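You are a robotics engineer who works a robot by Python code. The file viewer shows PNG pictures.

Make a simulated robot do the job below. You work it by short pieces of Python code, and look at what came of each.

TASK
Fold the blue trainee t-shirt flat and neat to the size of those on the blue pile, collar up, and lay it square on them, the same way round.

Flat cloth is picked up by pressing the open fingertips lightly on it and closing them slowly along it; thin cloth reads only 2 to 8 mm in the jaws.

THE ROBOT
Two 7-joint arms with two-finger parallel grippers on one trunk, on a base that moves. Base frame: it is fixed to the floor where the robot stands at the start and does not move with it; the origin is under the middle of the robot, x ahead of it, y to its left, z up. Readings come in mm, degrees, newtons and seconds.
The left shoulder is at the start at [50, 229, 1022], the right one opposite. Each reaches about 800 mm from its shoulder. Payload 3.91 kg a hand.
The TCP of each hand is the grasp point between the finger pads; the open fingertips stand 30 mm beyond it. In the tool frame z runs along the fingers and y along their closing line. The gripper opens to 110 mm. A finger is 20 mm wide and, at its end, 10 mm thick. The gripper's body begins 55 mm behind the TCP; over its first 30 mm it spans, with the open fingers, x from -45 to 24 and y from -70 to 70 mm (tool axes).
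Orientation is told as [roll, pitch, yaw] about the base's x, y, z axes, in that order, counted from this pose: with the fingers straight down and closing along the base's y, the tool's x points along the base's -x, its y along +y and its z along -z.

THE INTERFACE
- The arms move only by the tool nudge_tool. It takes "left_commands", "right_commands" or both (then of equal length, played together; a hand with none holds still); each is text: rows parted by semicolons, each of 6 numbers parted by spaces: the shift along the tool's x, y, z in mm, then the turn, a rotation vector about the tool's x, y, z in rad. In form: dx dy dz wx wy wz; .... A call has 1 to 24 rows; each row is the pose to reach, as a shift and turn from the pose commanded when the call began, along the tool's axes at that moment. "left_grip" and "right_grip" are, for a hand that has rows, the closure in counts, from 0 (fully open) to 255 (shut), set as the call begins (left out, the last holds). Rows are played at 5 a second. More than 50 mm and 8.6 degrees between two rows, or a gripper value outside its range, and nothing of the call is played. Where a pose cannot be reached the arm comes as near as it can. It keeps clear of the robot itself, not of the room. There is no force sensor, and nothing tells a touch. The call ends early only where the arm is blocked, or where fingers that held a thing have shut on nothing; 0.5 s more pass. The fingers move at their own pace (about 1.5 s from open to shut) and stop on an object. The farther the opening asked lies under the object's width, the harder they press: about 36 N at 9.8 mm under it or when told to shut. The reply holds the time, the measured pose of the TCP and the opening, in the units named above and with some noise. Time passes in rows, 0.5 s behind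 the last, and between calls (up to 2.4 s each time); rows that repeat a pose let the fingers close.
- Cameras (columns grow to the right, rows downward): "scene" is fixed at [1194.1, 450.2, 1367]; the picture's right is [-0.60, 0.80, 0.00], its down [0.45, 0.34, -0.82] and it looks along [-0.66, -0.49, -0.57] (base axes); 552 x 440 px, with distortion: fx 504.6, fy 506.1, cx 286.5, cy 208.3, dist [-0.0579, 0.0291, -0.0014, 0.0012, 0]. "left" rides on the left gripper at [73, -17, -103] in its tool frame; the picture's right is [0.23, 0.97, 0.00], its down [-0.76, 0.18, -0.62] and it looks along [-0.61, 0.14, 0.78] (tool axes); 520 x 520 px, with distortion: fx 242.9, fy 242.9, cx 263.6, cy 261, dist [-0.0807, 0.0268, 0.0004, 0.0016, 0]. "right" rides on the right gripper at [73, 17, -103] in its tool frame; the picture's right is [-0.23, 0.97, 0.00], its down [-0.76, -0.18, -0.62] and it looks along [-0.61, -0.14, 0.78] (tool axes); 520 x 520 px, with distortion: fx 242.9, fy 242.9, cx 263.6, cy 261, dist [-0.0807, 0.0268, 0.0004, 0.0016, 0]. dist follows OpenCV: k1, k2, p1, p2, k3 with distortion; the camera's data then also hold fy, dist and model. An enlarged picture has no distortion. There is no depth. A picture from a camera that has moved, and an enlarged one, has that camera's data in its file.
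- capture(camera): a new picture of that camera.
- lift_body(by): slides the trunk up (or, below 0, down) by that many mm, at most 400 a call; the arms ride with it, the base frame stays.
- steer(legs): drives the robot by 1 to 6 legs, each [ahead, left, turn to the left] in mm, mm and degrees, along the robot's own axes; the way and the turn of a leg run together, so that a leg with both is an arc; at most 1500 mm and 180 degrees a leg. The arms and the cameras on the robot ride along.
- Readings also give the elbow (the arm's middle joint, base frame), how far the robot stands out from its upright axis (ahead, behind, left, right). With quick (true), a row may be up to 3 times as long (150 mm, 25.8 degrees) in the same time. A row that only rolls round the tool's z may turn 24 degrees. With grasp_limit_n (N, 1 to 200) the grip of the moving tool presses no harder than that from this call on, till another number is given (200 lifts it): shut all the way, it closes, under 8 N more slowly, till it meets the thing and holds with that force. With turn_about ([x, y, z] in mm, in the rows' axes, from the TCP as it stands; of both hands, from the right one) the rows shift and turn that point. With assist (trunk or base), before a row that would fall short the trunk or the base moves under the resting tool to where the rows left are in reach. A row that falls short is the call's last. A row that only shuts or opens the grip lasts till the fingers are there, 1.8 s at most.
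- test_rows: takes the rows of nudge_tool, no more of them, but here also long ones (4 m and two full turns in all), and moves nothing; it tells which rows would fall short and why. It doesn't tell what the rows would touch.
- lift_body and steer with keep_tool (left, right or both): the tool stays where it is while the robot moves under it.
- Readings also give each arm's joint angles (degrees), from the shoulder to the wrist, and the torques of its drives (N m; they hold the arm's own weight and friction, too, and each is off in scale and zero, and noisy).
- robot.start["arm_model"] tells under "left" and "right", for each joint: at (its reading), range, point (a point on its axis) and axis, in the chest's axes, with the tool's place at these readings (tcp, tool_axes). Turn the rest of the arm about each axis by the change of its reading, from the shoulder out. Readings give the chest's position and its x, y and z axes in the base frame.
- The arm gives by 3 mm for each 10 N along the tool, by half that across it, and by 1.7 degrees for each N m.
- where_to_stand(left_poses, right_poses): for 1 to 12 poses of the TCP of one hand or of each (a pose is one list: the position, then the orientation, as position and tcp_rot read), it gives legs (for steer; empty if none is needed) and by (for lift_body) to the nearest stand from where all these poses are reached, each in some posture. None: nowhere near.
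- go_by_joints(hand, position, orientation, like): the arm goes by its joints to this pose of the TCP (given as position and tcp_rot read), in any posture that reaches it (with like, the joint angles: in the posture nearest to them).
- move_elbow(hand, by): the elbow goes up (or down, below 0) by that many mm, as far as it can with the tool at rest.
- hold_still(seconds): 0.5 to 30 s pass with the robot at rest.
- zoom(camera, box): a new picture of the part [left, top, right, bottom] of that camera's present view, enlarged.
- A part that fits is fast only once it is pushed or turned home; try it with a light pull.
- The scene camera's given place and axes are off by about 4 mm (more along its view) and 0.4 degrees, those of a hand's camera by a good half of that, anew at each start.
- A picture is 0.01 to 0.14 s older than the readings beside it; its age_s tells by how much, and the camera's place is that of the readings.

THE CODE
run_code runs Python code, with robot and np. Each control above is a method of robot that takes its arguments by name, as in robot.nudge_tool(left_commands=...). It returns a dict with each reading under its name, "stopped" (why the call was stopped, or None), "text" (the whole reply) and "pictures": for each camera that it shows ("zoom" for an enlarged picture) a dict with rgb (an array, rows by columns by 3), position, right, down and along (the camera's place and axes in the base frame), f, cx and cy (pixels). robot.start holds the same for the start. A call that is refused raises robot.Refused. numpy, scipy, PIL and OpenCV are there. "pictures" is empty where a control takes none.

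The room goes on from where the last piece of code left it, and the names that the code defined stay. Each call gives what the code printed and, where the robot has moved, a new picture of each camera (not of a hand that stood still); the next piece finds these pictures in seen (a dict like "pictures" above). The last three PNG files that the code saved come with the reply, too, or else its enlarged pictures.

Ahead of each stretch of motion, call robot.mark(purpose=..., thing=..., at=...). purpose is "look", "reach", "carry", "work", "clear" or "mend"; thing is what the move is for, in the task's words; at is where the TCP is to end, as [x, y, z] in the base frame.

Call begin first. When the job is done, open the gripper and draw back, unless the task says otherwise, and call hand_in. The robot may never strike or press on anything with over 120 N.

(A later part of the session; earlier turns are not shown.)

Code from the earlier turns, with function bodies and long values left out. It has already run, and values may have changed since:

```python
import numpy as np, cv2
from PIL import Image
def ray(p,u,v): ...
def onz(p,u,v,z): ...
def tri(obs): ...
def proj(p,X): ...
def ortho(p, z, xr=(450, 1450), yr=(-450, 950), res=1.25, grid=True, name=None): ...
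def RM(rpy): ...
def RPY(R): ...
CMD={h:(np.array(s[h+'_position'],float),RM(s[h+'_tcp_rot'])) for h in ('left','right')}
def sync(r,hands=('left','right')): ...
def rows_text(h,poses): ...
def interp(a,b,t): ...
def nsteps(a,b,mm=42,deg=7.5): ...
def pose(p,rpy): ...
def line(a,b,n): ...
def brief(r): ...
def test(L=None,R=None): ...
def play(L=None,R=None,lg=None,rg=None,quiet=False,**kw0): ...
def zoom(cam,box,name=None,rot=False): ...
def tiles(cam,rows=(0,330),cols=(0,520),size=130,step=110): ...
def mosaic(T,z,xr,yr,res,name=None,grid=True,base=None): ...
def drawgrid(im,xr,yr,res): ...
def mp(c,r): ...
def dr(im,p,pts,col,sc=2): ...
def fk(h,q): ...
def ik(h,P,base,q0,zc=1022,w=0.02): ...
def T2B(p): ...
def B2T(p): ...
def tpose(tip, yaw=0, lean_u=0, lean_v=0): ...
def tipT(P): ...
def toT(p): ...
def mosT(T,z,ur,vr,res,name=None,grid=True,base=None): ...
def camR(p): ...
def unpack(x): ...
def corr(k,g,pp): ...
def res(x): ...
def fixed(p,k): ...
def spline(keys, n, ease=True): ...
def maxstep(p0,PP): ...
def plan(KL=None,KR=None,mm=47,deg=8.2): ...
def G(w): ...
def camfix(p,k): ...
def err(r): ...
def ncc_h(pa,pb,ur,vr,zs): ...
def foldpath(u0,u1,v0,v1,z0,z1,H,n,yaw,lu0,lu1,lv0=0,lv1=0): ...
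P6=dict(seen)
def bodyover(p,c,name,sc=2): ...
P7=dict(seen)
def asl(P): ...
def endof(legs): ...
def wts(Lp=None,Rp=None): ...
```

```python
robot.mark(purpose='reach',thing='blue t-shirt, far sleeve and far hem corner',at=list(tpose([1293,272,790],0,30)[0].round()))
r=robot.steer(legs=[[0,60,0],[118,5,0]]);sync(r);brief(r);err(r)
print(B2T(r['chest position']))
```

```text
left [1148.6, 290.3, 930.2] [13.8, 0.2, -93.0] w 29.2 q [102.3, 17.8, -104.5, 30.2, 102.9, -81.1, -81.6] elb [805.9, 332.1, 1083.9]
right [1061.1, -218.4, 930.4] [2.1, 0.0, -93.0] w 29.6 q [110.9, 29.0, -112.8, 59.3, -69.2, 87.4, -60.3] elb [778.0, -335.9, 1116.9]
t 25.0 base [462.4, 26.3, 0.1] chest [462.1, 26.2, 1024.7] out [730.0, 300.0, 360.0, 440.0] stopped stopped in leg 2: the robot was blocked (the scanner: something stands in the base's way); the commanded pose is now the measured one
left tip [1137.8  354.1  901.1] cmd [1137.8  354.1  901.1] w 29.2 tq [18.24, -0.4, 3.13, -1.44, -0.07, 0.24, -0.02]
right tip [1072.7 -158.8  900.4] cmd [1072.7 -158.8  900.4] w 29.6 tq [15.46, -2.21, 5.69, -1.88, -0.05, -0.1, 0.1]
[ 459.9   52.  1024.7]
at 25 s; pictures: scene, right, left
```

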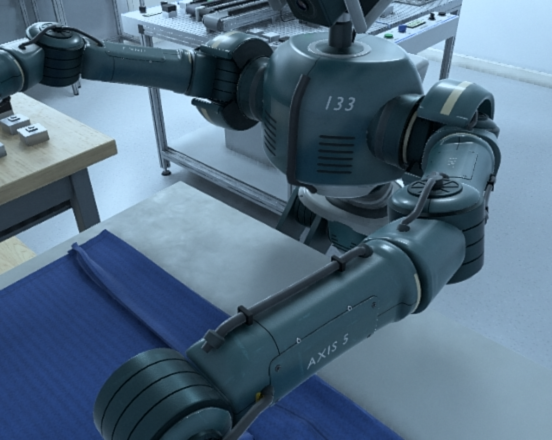

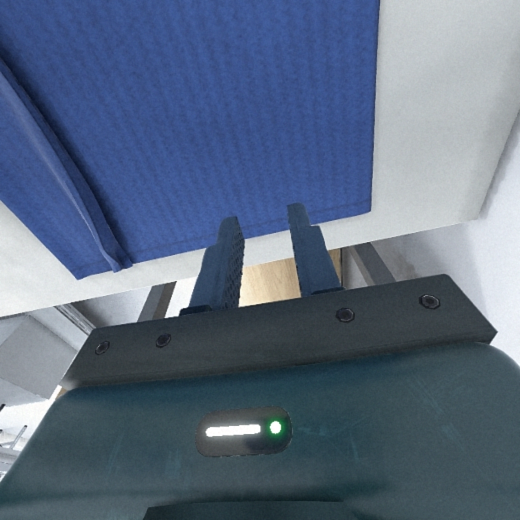

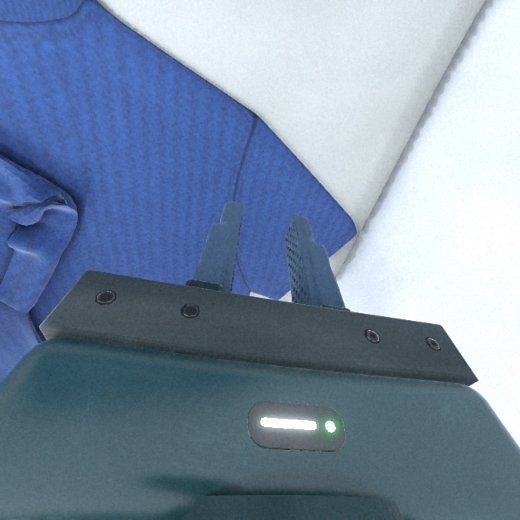

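```python
P8=dict(seen)
print('hem',B2T(onz(P8['right'],371,211,785)),'tip',B2T(onz(P8['left'],357,231,785)),'sh',B2T(onz(P8['left'],257,113,785)))
# height of the cuff's crumple from the three left views
print('cuff top',B2T(tri([(P6['left'],184,133),(P7['left'],113,145),(P8['left'],78,208)])[0]))
for ut,lean in ((1268,50),(1274,50),(1280,52)):
    KL=[tpose([ut-25,290,860],-15,lean-8),tpose([ut,270,800],0,lean)]
    KR=[tpose([1160,-215,850],-15,20),tpose([1181,-229,796],0,22,2)]
    L,R=plan(KL,KR)
    print(ut,len(L),test(L+[tpose([ut,270,788],0,lean)],R+[tpose([1181,-213,781],0,22,2)])['text'])
```

```text
hem [1186.  -236.1  785. ] tip [1319.7  286.5  785. ] sh [1148.2  399.   785. ]
cuff top [995.2 299.2 802.6]
1268 13 every row is in reach
1274 13 left hand would fall short: row 13, 14 (row 13: the arm is stretched; short by 9.0 mm and 2.0 degrees; the last pose is in reach with the trunk moved by -50.0 mm; with assist the robot looks for a place from which the rows are in reach)
1280 13 left hand would fall short: row 13, 14 (row 13: the arm is stretched; short by 19.0 mm and 4.0 degrees; the last pose is in reach with the trunk moved by -50.0 mm; with assist the robot looks for a place from which the rows are in reach)
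at 25 s; pictures: scene
```

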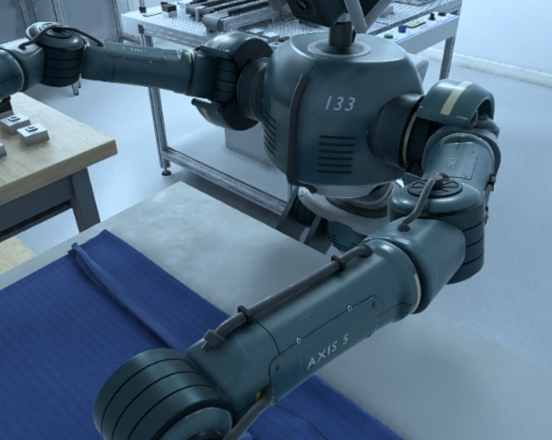

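```python
KL=[tpose([1240,290,860],-15,42),tpose([1266,270,806],0,50)]
KR=[tpose([1160,-215,850],-15,20),tpose([1181,-226,802],0,22,2)]
L,R=plan(KL,KR)
tt=test(L,R)['text'];print(tt)
if 'every row' in tt:
    r=play(L,R,G(42),G(42));err(r)
    P9={k:robot.capture(camera=k)['pictures'][k] for k in('left','right')}
    a=mosT([P9['left']],785,(1130,1330),(170,370),0.35);b=mosT([P9['right']],785,(1060,1260),(-330,-130),0.35)
    Image.fromarray(np.hstack([drawgrid(a,(1130,1330),(170,370),0.35),drawgrid(b,(1060,1260),(-330,-130),0.35)])).save('c.png')
```

```text
every row is in reach
left [1255.5, 200.0, 825.1] [-0.2, -50.2, -3.3] w 41.5 q [86.1, 6.4, -108.4, 23.4, 87.0, -30.9, 24.5] elb [820.2, 272.0, 998.0]
right [1155.2, -291.8, 829.8] [2.1, -21.9, -3.7] w 41.5 q [94.3, 30.6, -106.6, 45.0, -81.9, 61.0, -162.1] elb [790.0, -343.0, 1040.1]
t 28.1 base [462.3, 26.3, 0.1] chest [462.3, 26.1, 1025.4] out [820.0, 300.0, 310.0, 440.0] stopped None
left tip [1265.4  269.6  805.9] cmd [1266.  270.  806.] w 41.5 tq [19.61, -0.26, 2.44, -1.63, -0.26, 0.54, 0.01]
right tip [1180.9 -225.9  802. ] cmd [1181. -226.  802.] w 41.5 tq [16.11, -1.44, 5.26, -1.01, -0.04, -0.27, 0.09]
at 28 s; pictures: scene, right, left, c.png
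```

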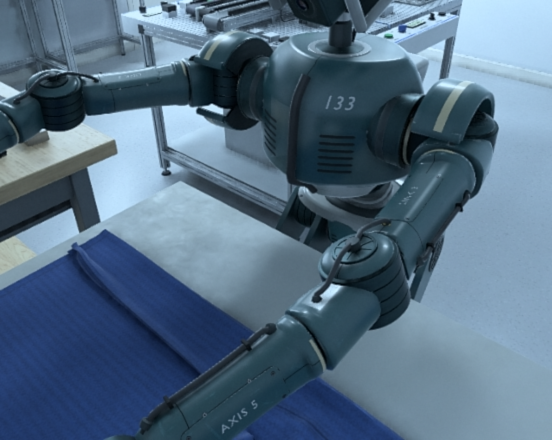

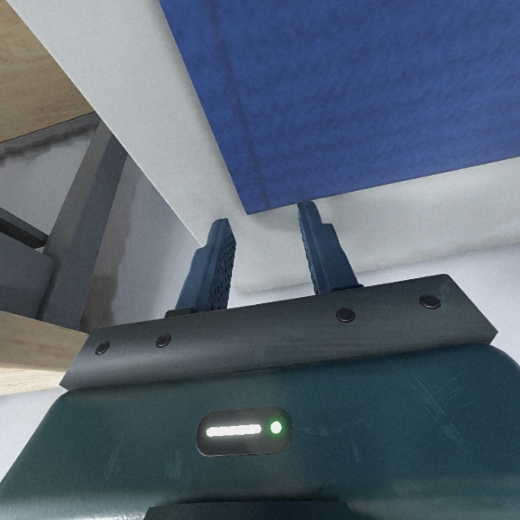

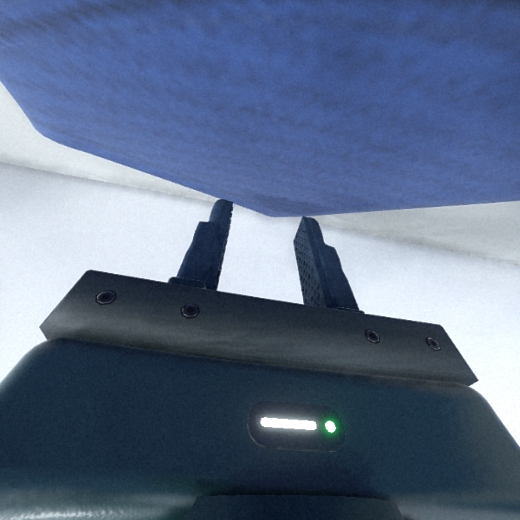

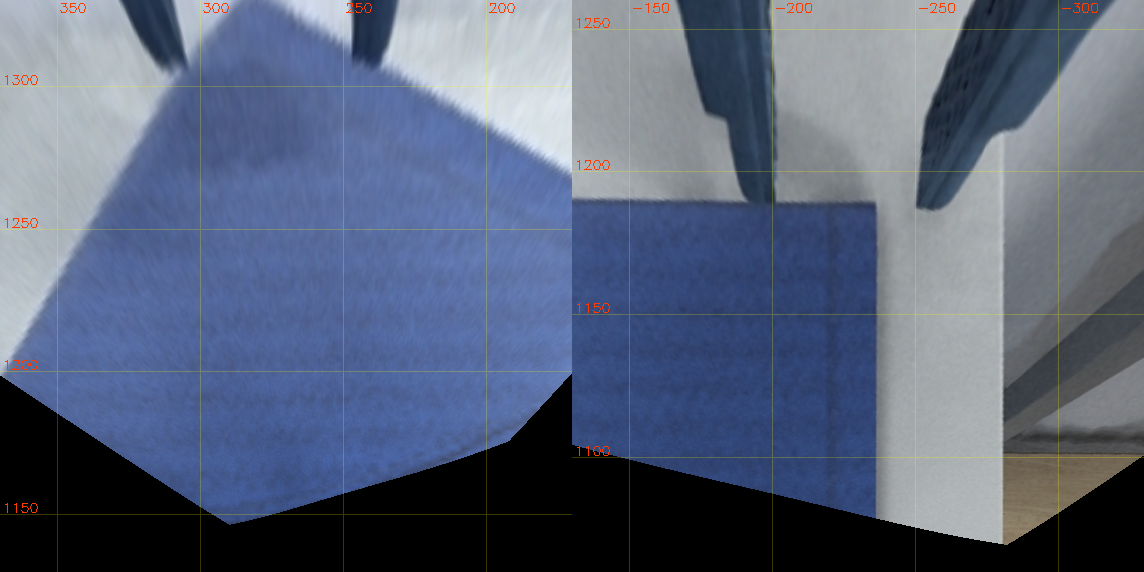

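```python
L=[tpose([1266,270,z],0,50) for z in (796,790)]
R=[tpose([1183,-225,z],0,22,2) for z in (790,783)]
r=play(L,R,quiet=True);err(r)
z3=zoom('left',[180,120,350,290],'zl.png');z4=zoom('right',[180,130,360,310],'zr.png')
```

```text
left tip [1266.   270.1  794.7] cmd [1266.  270.  790.] w 41.1 tq [14.85, 0.09, 1.7, -0.6, -0.03, 0.02, -0.01]
right tip [1182.9 -225.   787.2] cmd [1183. -225.  783.] w 41.5 tq [13.11, -1.05, 3.52, -0.16, 0.02, 0.09, 0.09]
at 29 s; pictures: scene, right, left, zl.png, zr.png
```

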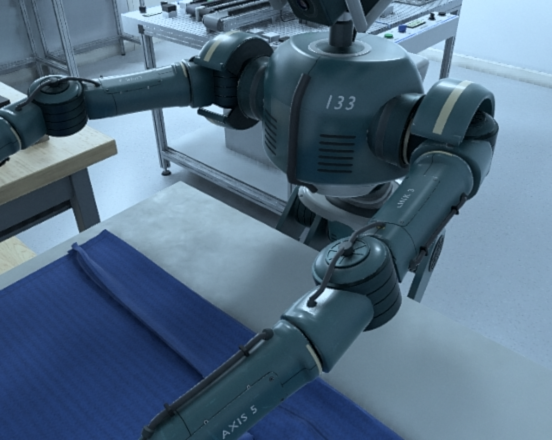

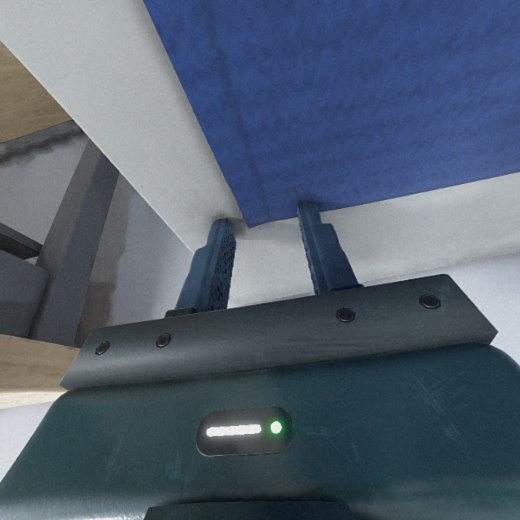

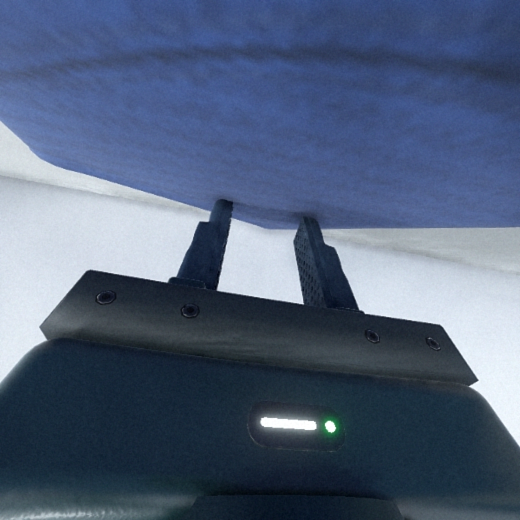

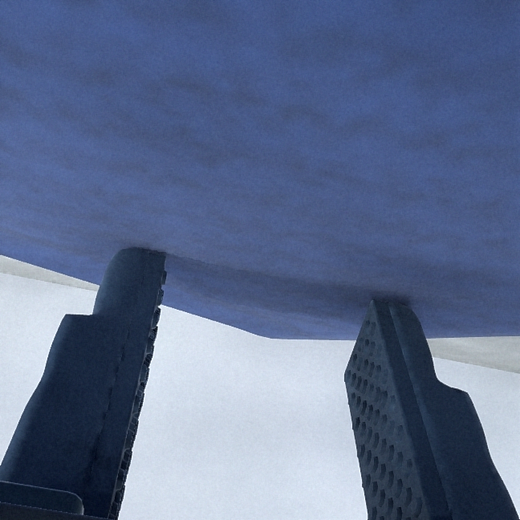

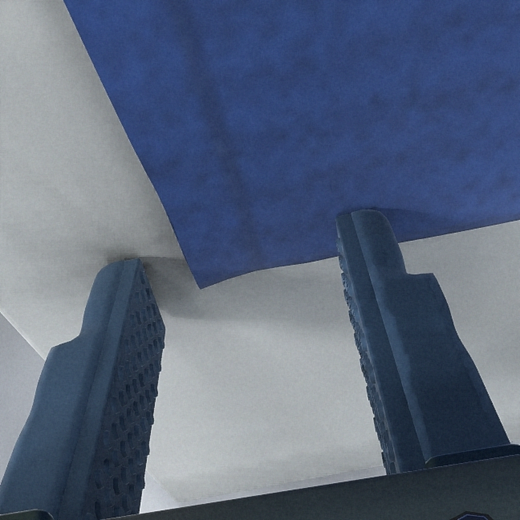

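```python
robot.mark(purpose='work',thing='blue t-shirt, pinch the far side',at=list(tpose([1266,270,790],0,50)[0].round()))
sh=(10,16,18,18)
L=[tpose([1266,270,790.5],0,50) for d in sh]
R=[tpose([1183,-225+d,783],0,22,2) for d in sh]
r=play(L,R,255,255,quiet=True);err(r)
z3=zoom('left',[180,120,350,290],'zl.png');z4=zoom('right',[180,130,360,310],'zr.png')
```

```text
left tip [1266.   269.9  794.7] cmd [1266.   270.   790.5] w 3.7 tq [15.9, 0.25, 1.81, -1.29, -0.04, 0.08, -0.03]
right tip [1183.3 -207.2  787.8] cmd [1183. -207.  783.] w 3.1 tq [12.22, -2.8, 3.15, -0.24, 0.14, 0.11, 0.08]
at 30 s; pictures: scene, right, left, zl.png, zr.png
```

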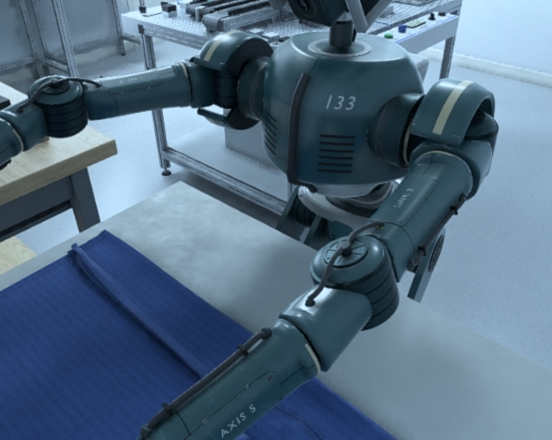

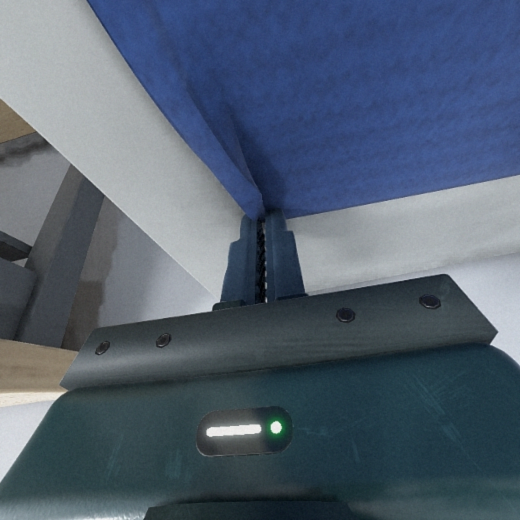

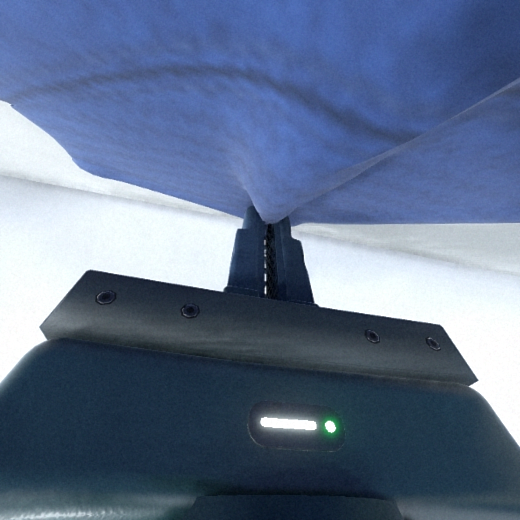

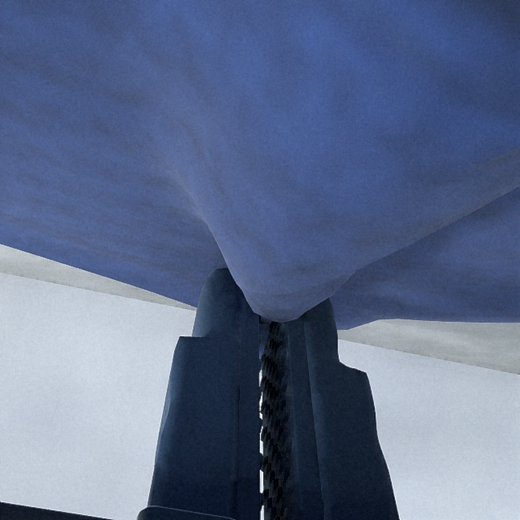

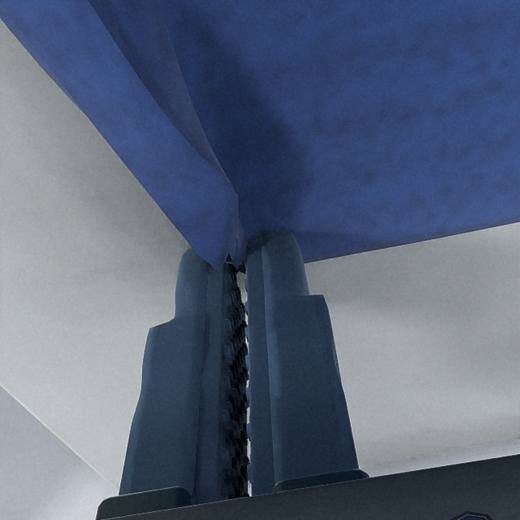

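```python
n=15
L=foldpath(1266,915,270,263,794,816,160,n,0,50,40)
R=foldpath(1183,995,-207,-208,787,808,88,n,0,22,42,2,0)
print(maxstep(CMD['left'],L),maxstep(CMD['right'],R))
tt=test(L,R)['text'];print(tt)
if 'every row' in tt:
    robot.mark(purpose='work',thing='blue t-shirt, fold the far side in',at=list(L[-1][0].round()))
    r=play(L,R);err(r)
```

```text
(np.float64(41.906147788149816), np.float64(0.8370447513711039)) (np.float64(23.40488358565809), np.float64(1.6820699816697855))
every row is in reach
left [908.4, 212.7, 838.3] [-0.1, -40.0, -3.3] w 3.7 q [113.3, 51.1, -125.4, 132.9, 45.6, -63.0, 92.9] elb [706.1, 487.0, 1096.9]
right [961.2, -261.8, 830.7] [0.0, -41.8, -3.2] w 3.1 q [106.6, 66.0, -120.1, 122.1, -134.6, 56.9, -103.5] elb [652.0, -478.0, 1055.9]
t 33.8 base [462.4, 26.3, 0.1] chest [462.0, 26.2, 1025.2] out [520.0, 300.0, 530.0, 580.0] stopped None
left tip [914.4 263.  815.3] cmd [915. 263. 816.] w 3.7 tq [10.67, -1.69, 5.01, -0.51, -0.45, 0.09, -0.07]
right tip [ 994.3 -207.7  808.3] cmd [ 995. -208.  808.] w 3.1 tq [9.52, -2.81, 6.97, 0.18, -0.42, -0.16, 0.02]
at 34 s; pictures: scene, right, left
```

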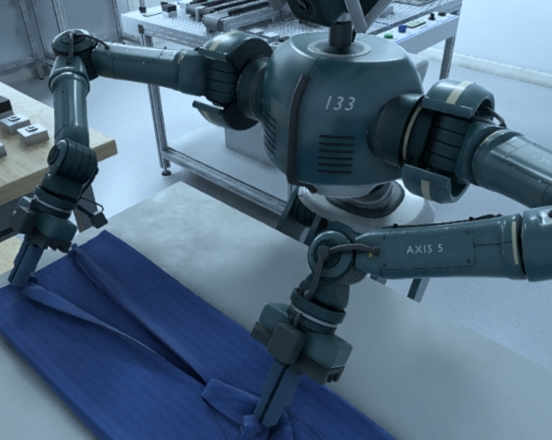

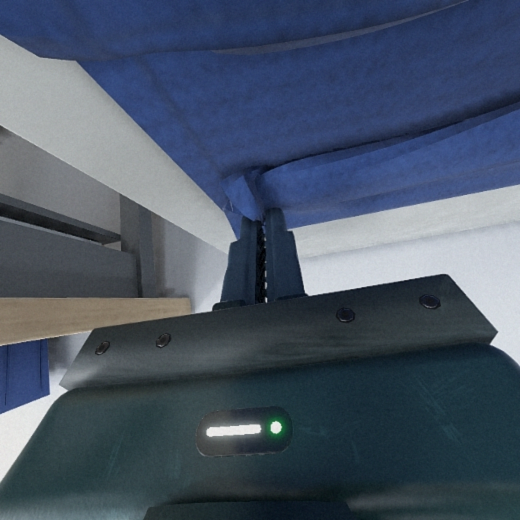

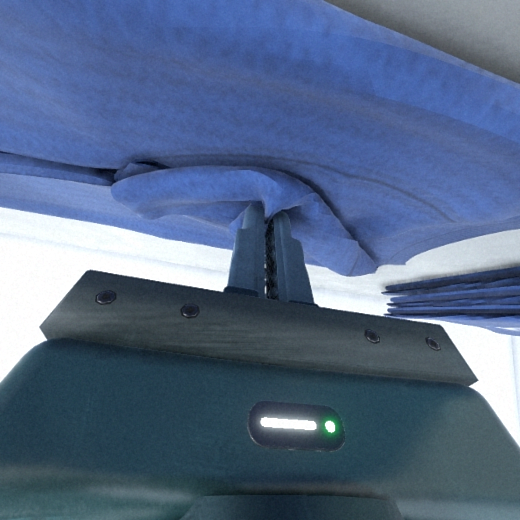

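```python
P10=dict(seen)
TS=tiles('scene',rows=(200,440),cols=(0,460),size=150,step=120)
mosT(TS,789,(700,1160),(-320,480),0.7,'s.png',base=P10['scene'])
z3=zoom('left',[280,190,440,350],'zl.png');z4=zoom('right',[190,150,330,290],'zr.png')
```

```text
at 34 s; pictures: s.png, zl.png, zr.png
```

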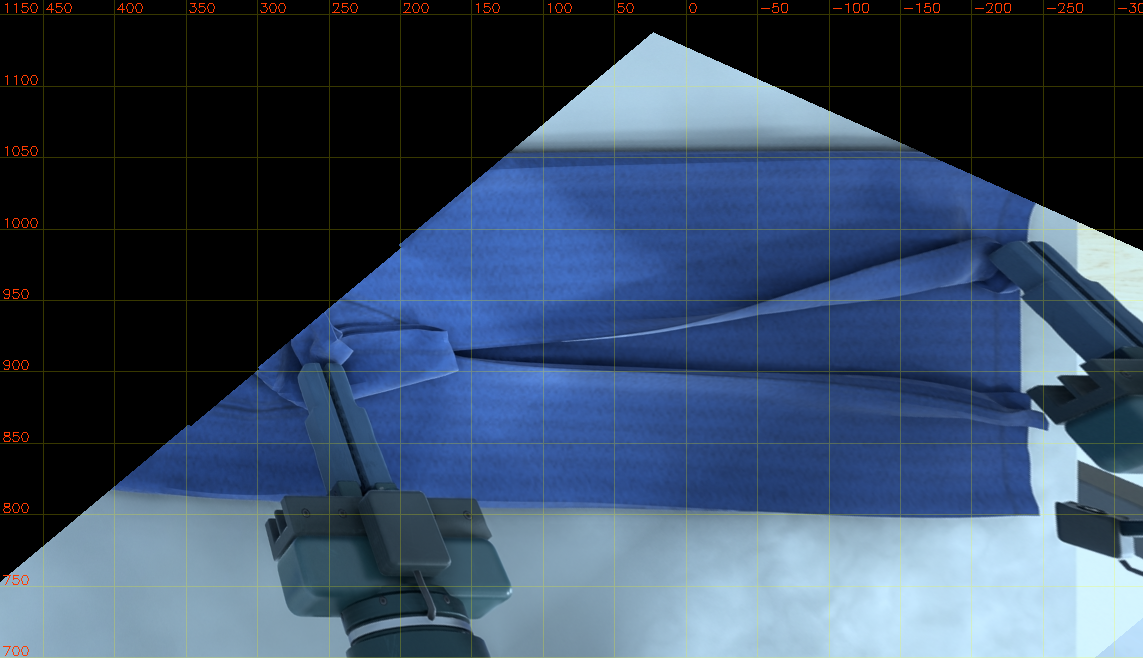

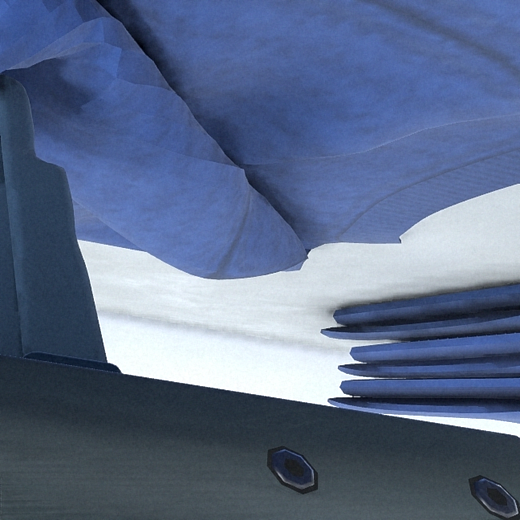

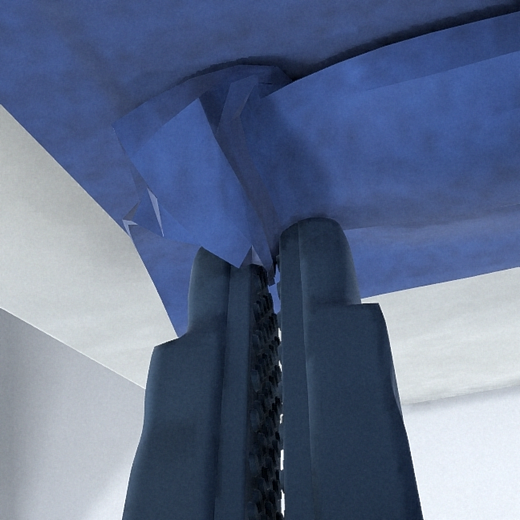

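```python
Lk=[(922,835,40),(945,872,41),(980,905,42),(1020,930,43),(1062,945,44),(1098,945,45),(1115,935,45),(1102,928,45),(1076,908,45),(1048,882,45),(1020,855,45),(996,831,45),(982,818,45)]
Rk=[(999,818,42),(1011,836,42),(1028,853,42),(1049,866,42),(1072,873,42),(1094,871,42),(1106,864,42),(1101,860,43),(1089,850,44),(1075,837,45),(1061,824,45),(1049,812,45),(1043,806,45)]
L=[tpose([u,263,z],0,l) for u,z,l in Lk];R=[tpose([u,-209,z],0,l) for u,z,l in Rk]
print(maxstep(CMD['left'],L),maxstep(CMD['right'],R))
tt=test(L,R)['text'];print(tt)
if 'every row' in tt:
    robot.mark(purpose='mend',thing='blue t-shirt, far fold too narrow',at=list(L[-1][0].round()))
    r=play(L,R,quiet=True);err(r)
    TS=tiles('scene',rows=(200,440),cols=(0,460),size=150,step=120)
    mosT(TS,789,(700,1160),(-320,480),0.7,'s.png')
```

```text
(np.float64(47.580727420344424), np.float64(1.0000000000000127)) (np.float64(24.69817807045693), np.float64(1.0000000000000127))
every row is in reach
left tip [981.7 263.6 817.8] cmd [982. 263. 818.] w 3.7 tq [11.74, -1.32, 5.65, -0.65, -0.47, 0.03, -0.06]
right tip [1042.5 -208.8  806.6] cmd [1043. -209.  806.] w 3.1 tq [10.51, -2.53, 6.82, -0.1, -0.4, -0.14, 0.01]
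at 37 s; pictures: scene, right, left, s.png
```

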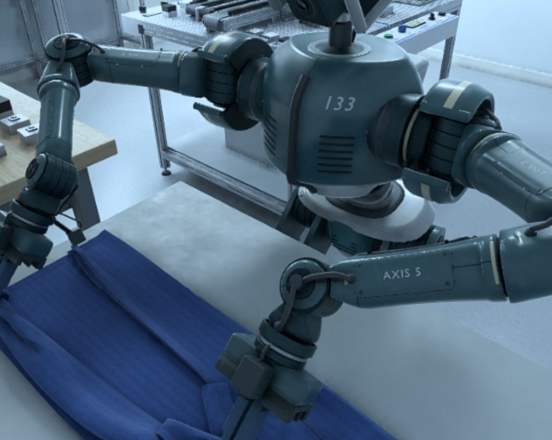

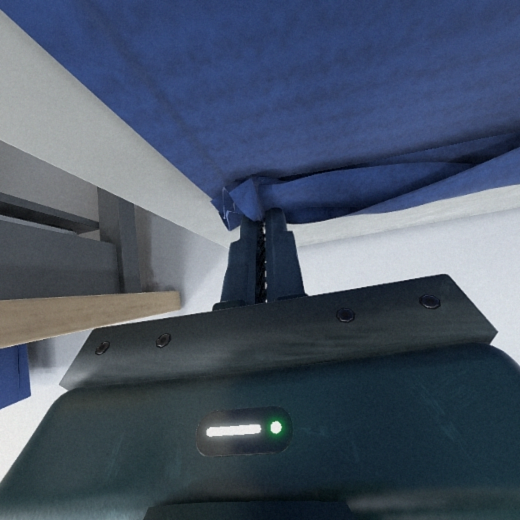

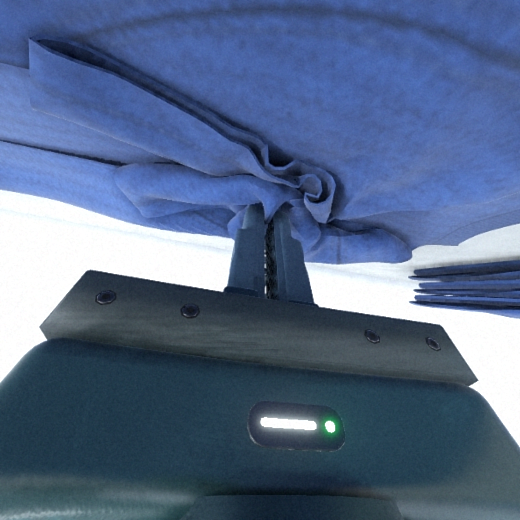

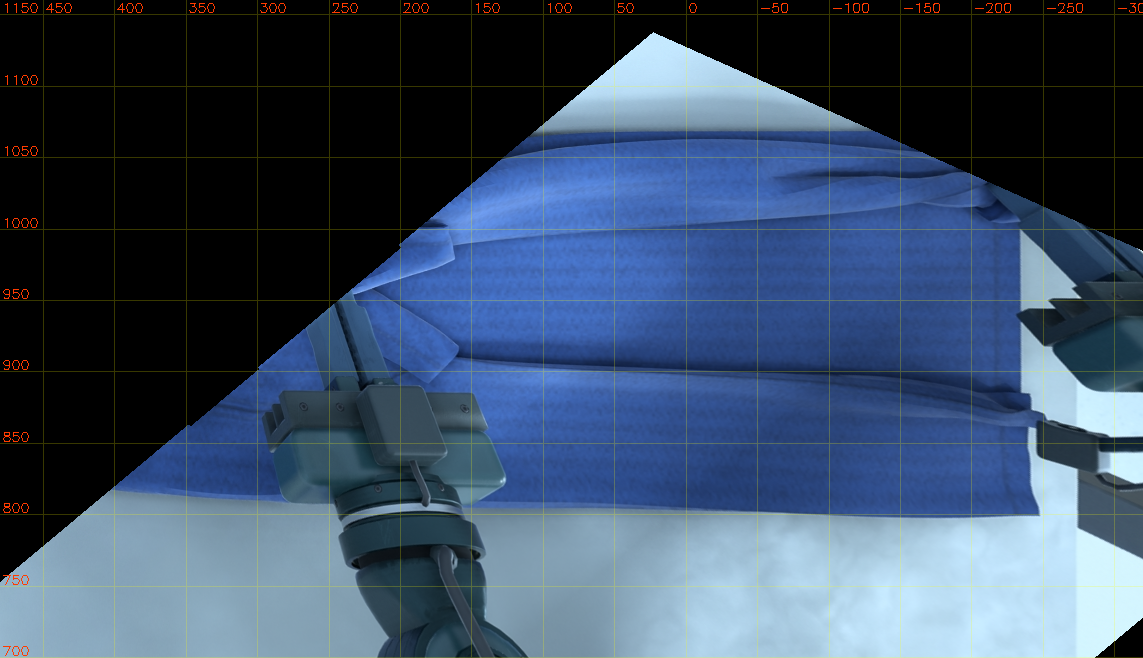

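```python
P11=dict(seen)
zs=zoom('scene',[0,270,230,440],'zs.png');z3=zoom('left',[0,20,440,330],'zl.png');z4=zoom('right',[190,90,520,300],'zr.png')
```

```text
at 37 s; pictures: zs.png, zl.png, zr.png
```

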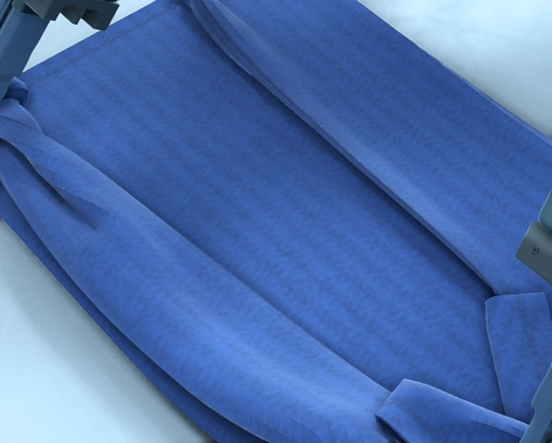

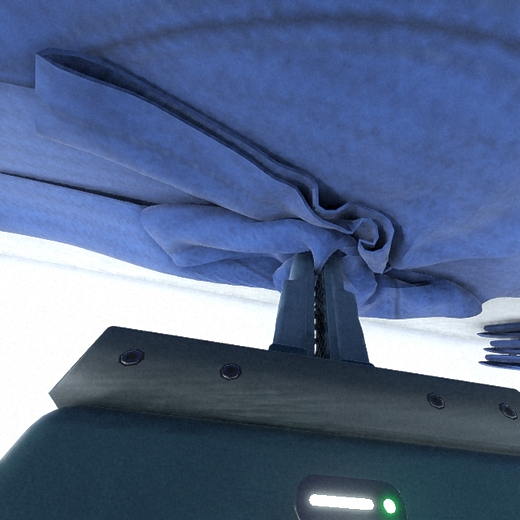

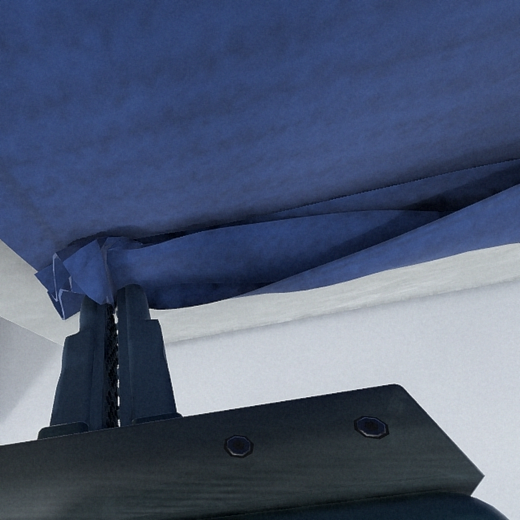

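```python
Lk=[(990,838,45),(1012,875,45),(1042,910,46),(1080,936,47),(1124,944,48),(1165,926,49),(1200,897,50),(1230,862,50),(1252,834,50),(1256,828,50),
    (1240,850,50),(1214,882,50),(1182,913,49),(1146,938,48),(1106,945,47),(1068,926,46),(1034,896,45),(1005,864,45),(982,836,45),(970,822,45),(966,818,45)]
Rk=[(1046,818,44),(1056,836,42),(1070,854,40),(1088,868,37),(1110,874,34),(1132,867,31),(1152,851,28),(1168,831,26),(1178,814,24),(1180,810,24),
    (1173,822,25),(1161,838,28),(1146,854,31),(1127,868,35),(1106,873,39),(1085,865,43),(1067,850,46),(1052,833,48),(1041,818,48),(1034,810,48),(1032,808,48)]
L=[tpose([u,265,z],0,l) for u,z,l in Lk];R=[tpose([u,-209,z],0,l) for u,z,l in Rk]
print(maxstep(CMD['left'],L),maxstep(CMD['right'],R))
tt=test(L,R)['text'];print(tt)
if 'every row' in tt:
    robot.mark(purpose='mend',thing='blue t-shirt, pleat in the far fold',at=list(L[-1][0].round()))
    r=play(L,R,quiet=True);err(r)
    TS=tiles('scene',rows=(200,440),cols=(0,460),size=150,step=120)
    mosT(TS,789,(700,1160),(-320,480),0.7,'s.png')
    zs=zoom('scene',[0,270,230,440],'zs.png')
```

```text
(np.float64(46.09772228646441), np.float64(1.0000000000000109)) (np.float64(26.237331638720775), np.float64(4.000000000000008))
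every row is in reach
left tip [965.2 265.4 817.7] cmd [966. 265. 818.] w 3.7 tq [11.71, -1.0, 5.34, -0.36, -0.43, -0.01, -0.07]
right tip [1031.8 -208.4  808.2] cmd [1032. -209.  808.] w 2.7 tq [10.26, -3.32, 6.56, -0.39, -0.41, -0.09, 0.04]
at 41 s; pictures: scene, right, left, s.png, zs.png
```

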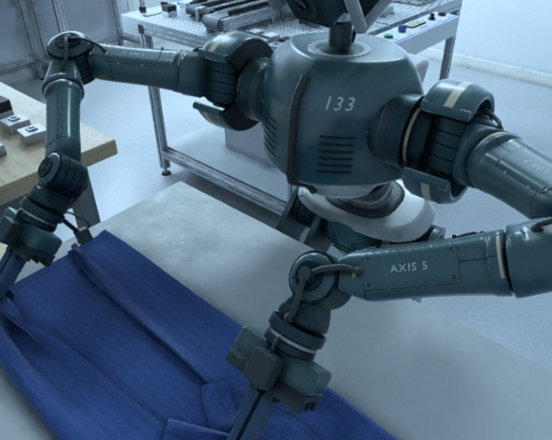

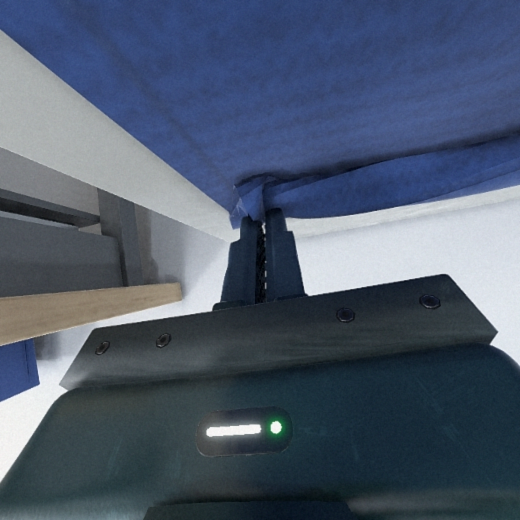

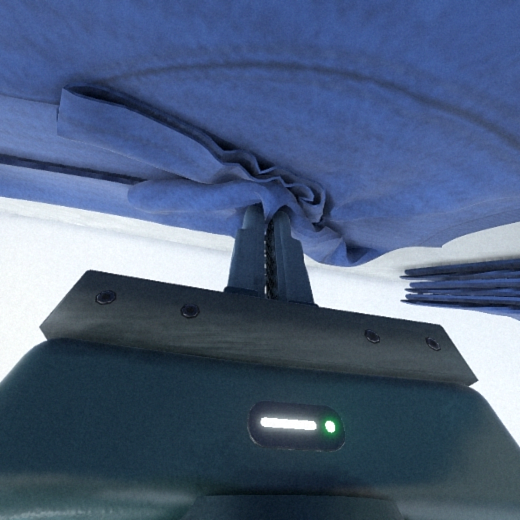

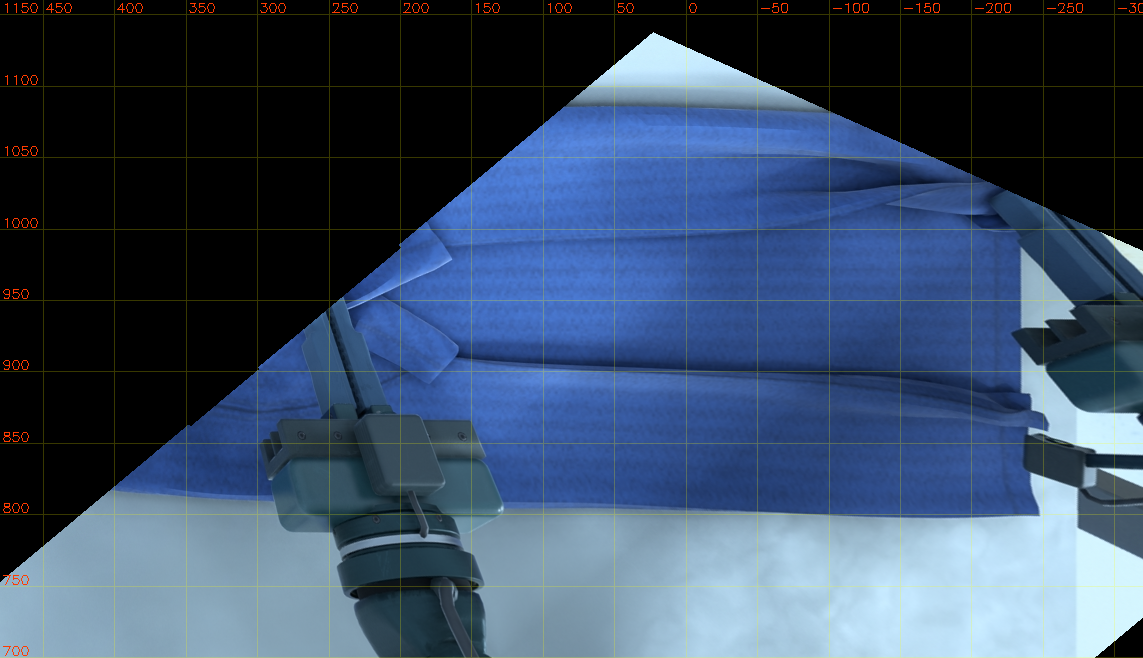

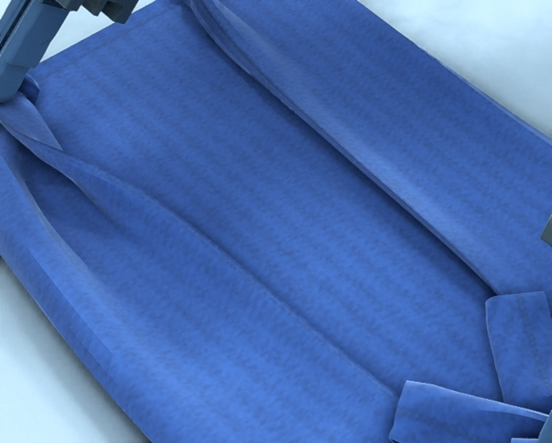

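```python
L=[tpose([960,265,811],0,45),tpose([957,265,806],0,45)]
R=[tpose([1024,-209,803],0,48),tpose([1018,-209,799],0,48)]
r=play(L,R,quiet=True);err(r)
robot.mark(purpose='clear',thing='blue t-shirt, far flap',at=list(tpose([900,250,960],0,15)[0].round()))
L=[tpose([u,v,z],0,l) for u,v,z,l in ((957,265,806,45),(956,265,806,45),(952,265,807,45),(938,265,818,43),(922,264,845,38),(908,260,882,31),(900,255,922,24),(898,250,955,17),(898,246,975,12))]
R=[tpose([u,v,z],0,l) for u,v,z,l in ((1018,-217,799,48),(1017,-223,799,48),(1013,-225,800,48),(1000,-225,810,45),(990,-225,835,39),(986,-225,865,32),(986,-225,892,25),(988,-225,910,18),(990,-225,920,12))]
tt=test(L,R)['text'];print(tt)
if 'every row' in tt:
    r=play(L,R,G(44),G(40),quiet=True);err(r)
```

```text
left tip [956.9 265.1 807. ] cmd [957. 265. 806.] w 3.7 tq [9.31, -1.71, 4.61, 0.6, -0.19, -0.07, 0.04]
right tip [1017.  -208.6  800.4] cmd [1018. -209.  799.] w 2.7 tq [8.21, -3.2, 5.58, 0.2, -0.17, -0.16, 0.0]
every row is in reach
left tip [898.  246.4 974.8] cmd [898. 246. 975.] w 43.5 tq [10.94, -1.66, 5.27, -2.26, -0.27, 0.2, 0.04]
right tip [ 989.9 -225.   920.8] cmd [ 990. -225.  920.] w 39.8 tq [10.71, -4.81, 6.64, -1.47, -0.19, -0.25, 0.14]
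at 45 s; pictures: scene, right, left
```

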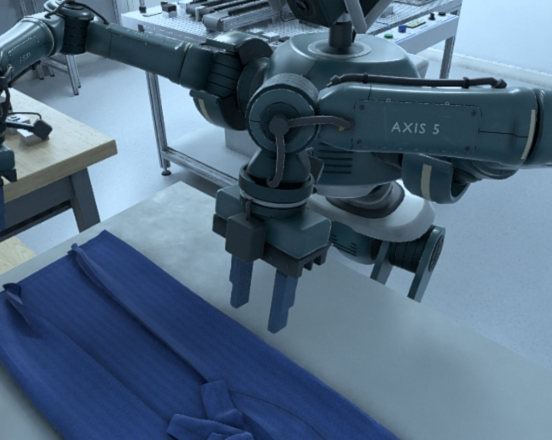

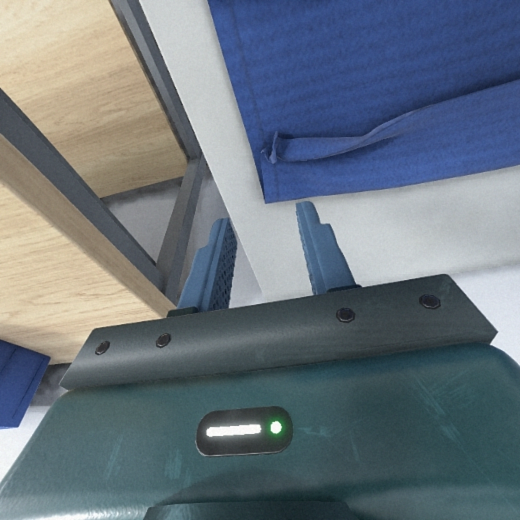

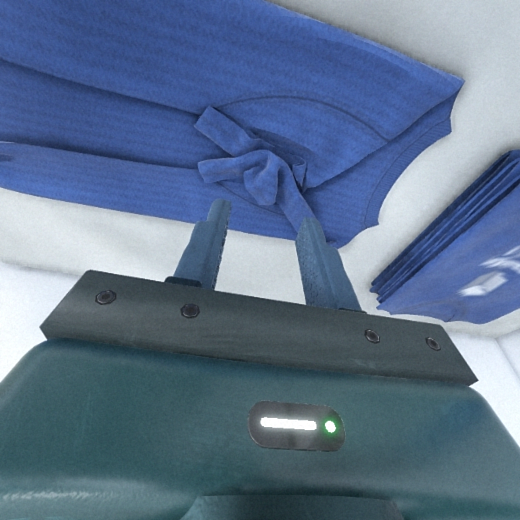

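```python
P12=dict(seen)
TL=tiles('left',rows=(0,300),cols=(0,520),size=150,step=125);TR=tiles('right',rows=(0,240),cols=(190,520),size=150,step=125)
TS=tiles('scene',rows=(200,440),cols=(0,460),size=150,step=120)
a=mosT(TL,789,(760,1140),(-100,520),0.6,base=P12['left']);b=mosT(TR,789,(760,1140),(-300,0),0.6,base=P12['right'])
Image.fromarray(np.hstack([drawgrid(a,(760,1140),(-100,520),0.6),drawgrid(b,(760,1140),(-300,0),0.6)])).save('c.png')
zl=zoom('left',[180,95,340,255],'zl.png');zs=zoom('scene',[150,350,270,440],'zs.png')
```

```text
at 45 s; pictures: c.png, zl.png, zs.png
```

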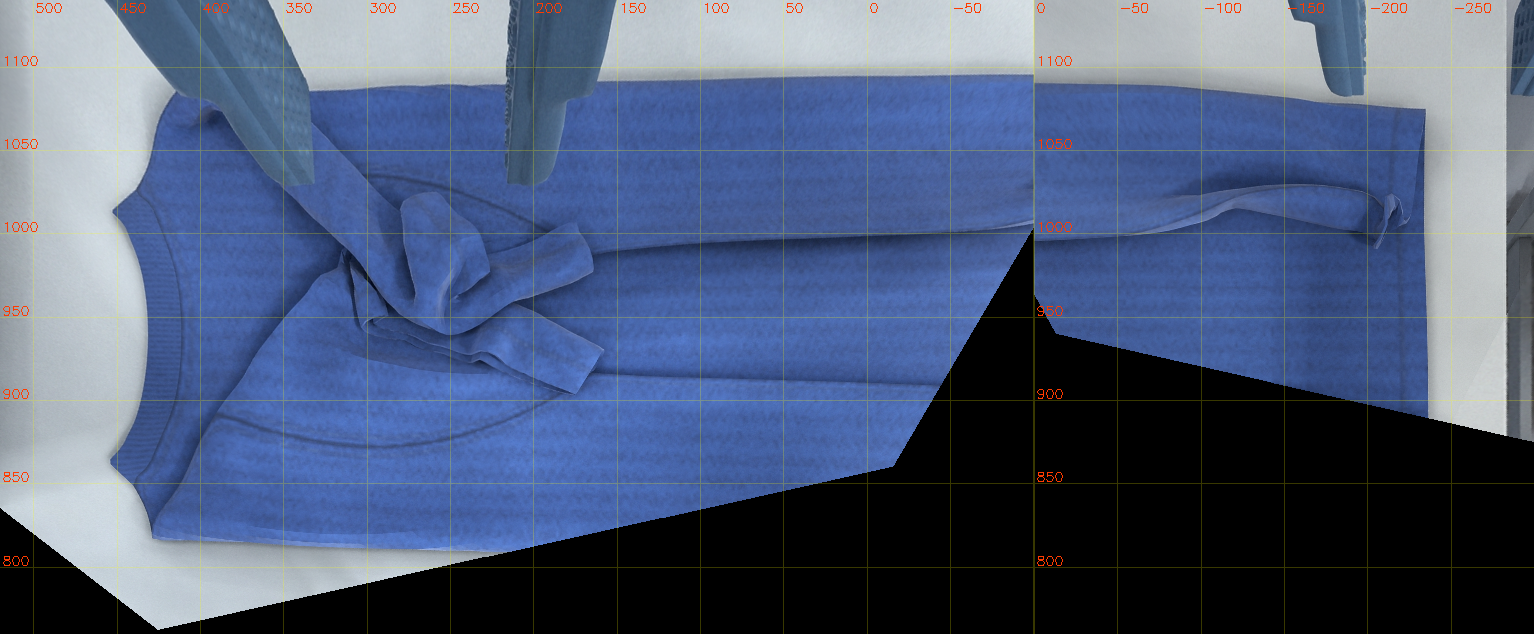

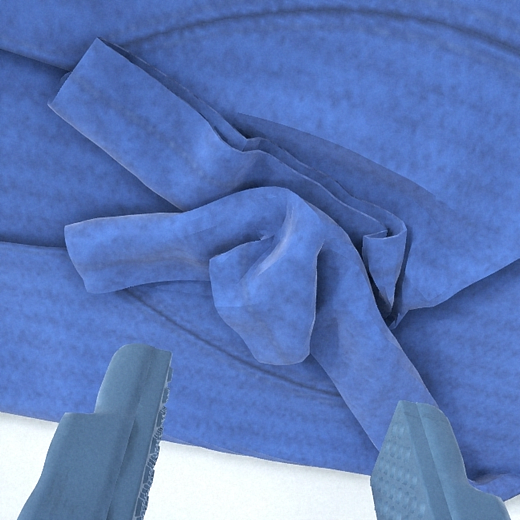

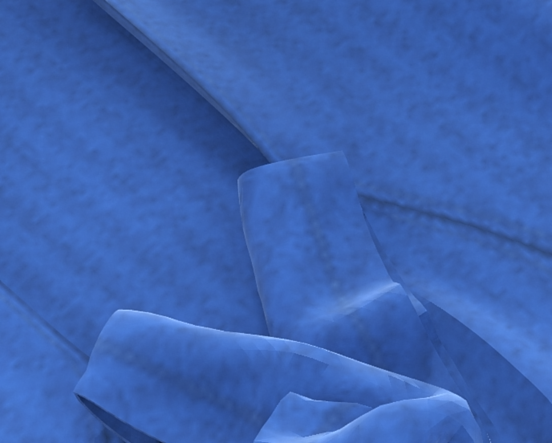

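```python
for nm,a_,b_ in (('armpit near',(130,47),(360,194)),('near cuff a',(97,38),(343,152)),('near cuff b',(50,105),(239,178)),('far cuff a',(65,228),(120,311)),('far cuff b',(85,290),(76,393)),('ear',(210,258),(292,393)),('top',(290,192),(460,399)),('kink',(243,148),(397,284))):
    X_,e=tri([(zl,*a_),(zs,*b_)]);print(nm,B2T(X_),e)
```

```text
armpit near [901.4 189.4 792.5] [2.5, 2.5]
near cuff a [898.3 179.7 800.7] [2.7, 2.7]
near cuff b [923.7 163.6 801. ] [2.2, 2.2]
far cuff a [972.2 168.3 797.2] [2.0, 2.0]
far cuff b [996.6 178.8 800.2] [3.1, 3.1]
ear [963.2 228.7 809.4] [2.3, 2.3]
top [933.1 256.6 798.7] [4.8, 4.8]
kink [920.9 230.4 808.1] [1.6, 1.6]
at 45 s; pictures: none, as the robot has not moved
```

```python
K=[(912,250,945,11),(932,254,902,9),(948,256,860,7),(958,256,826,6),(963,256,808,5),(968,256,803,5),(980,257,802,5),(996,258,800,5),(1012,259,798,5),(1028,260,796,5),(1042,260,796,6),(1048,260,808,7),(1040,258,845,8),(1018,254,885,9),(990,248,918,10),(972,244,935,10)]
L=[tpose([u,v,z],0,l) for u,v,z,l in K]
print(maxstep(CMD['left'],L))
tt=test(L)['text'];print(tt)
if 'every row' in tt:
    robot.mark(purpose='work',thing='blue t-shirt, smooth the far sleeve flat',at=list(L[10][0].round()))
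    r=play(L,None,G(12),quiet=True);err(r)
    P13={'left':robot.capture(camera='left')['pictures']['left']}
    TL=tiles('left',rows=(0,300),cols=(0,520),size=150,step=125)
    mosT(TL,789,(800,1140),(60,500),0.5,'c.png')
    zs=zoom('scene',[150,350,270,440],'zs.png')
```

```text
(np.float64(47.87178879390997), np.float64(2.0))
every row is in reach
left tip [971.5 244.8 935.5] cmd [972. 244. 935.] w 11.6 tq [13.16, -1.48, 5.93, -2.39, -0.06, 0.03, -0.06]
right tip [ 990.  -225.2  920.4] cmd [ 990. -225.  920.] w 39.8 tq [11.43, -4.94, 6.88, -1.52, -0.17, -0.19, 0.1]
at 48 s; pictures: scene, left, c.png, zs.png
```

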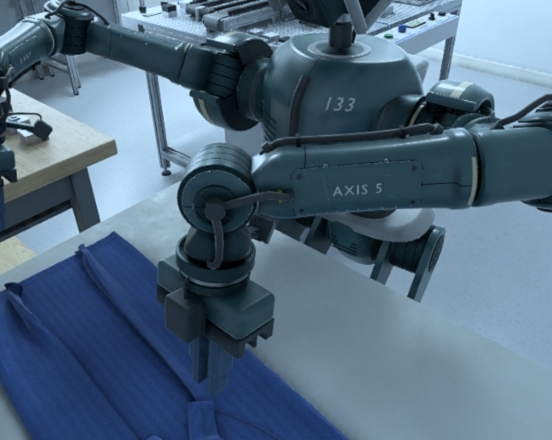

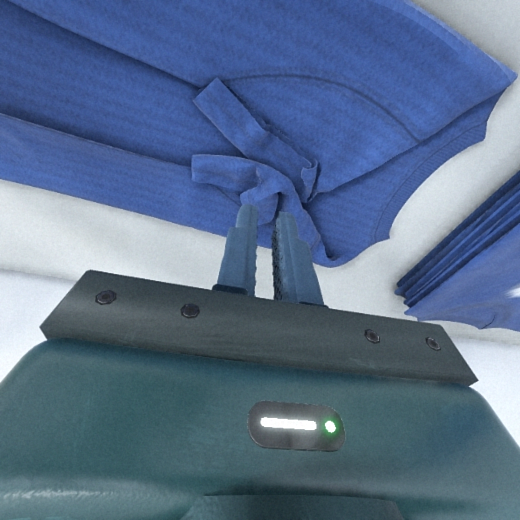

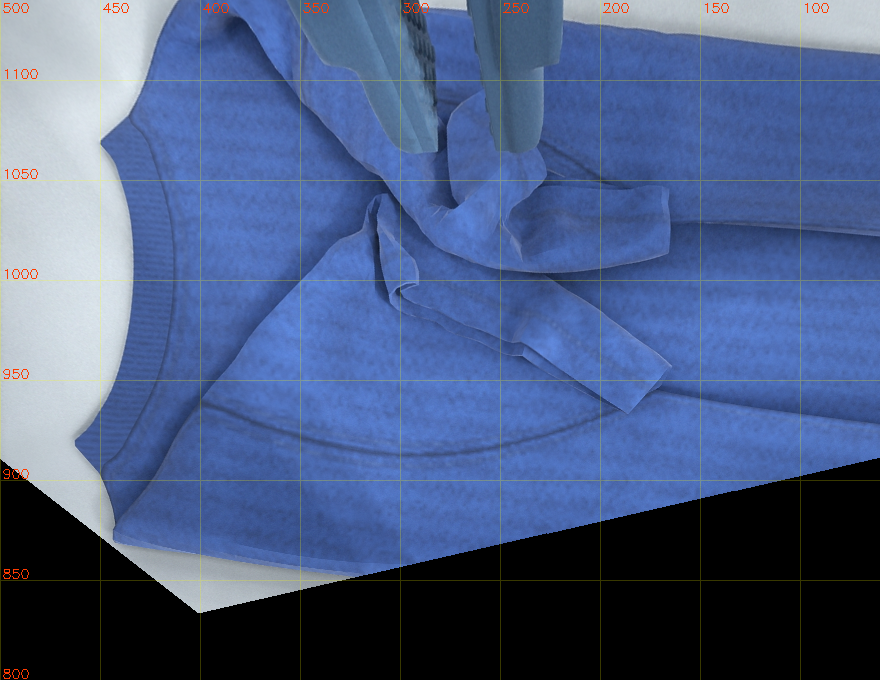

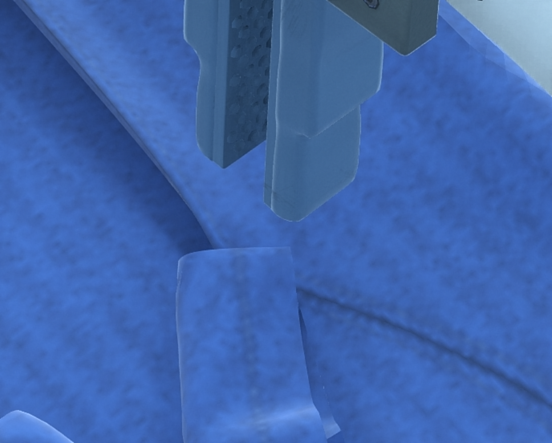

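```python
P13['right']=robot.capture(camera='right')['pictures']['right'];P13['scene']=seen['scene']
TR=tiles('right',rows=(0,240),cols=(190,520),size=150,step=125)
TS=tiles('scene',rows=(200,440),cols=(0,460),size=150,step=120)
mosT(TS,789,(700,1160),(-320,480),0.7,'s.png')
a=mosT(TL,789,(760,1180),(-100,520),0.6);b=mosT(TR,789,(760,1180),(-300,0),0.6)
Image.fromarray(np.hstack([drawgrid(a,(760,1180),(-100,520),0.6),drawgrid(b,(760,1180),(-300,0),0.6)])).save('c.png')
zl2=zoom('left',[180,110,340,270],'zl.png')
```

```text
at 48 s; pictures: s.png, c.png, zl.png
```

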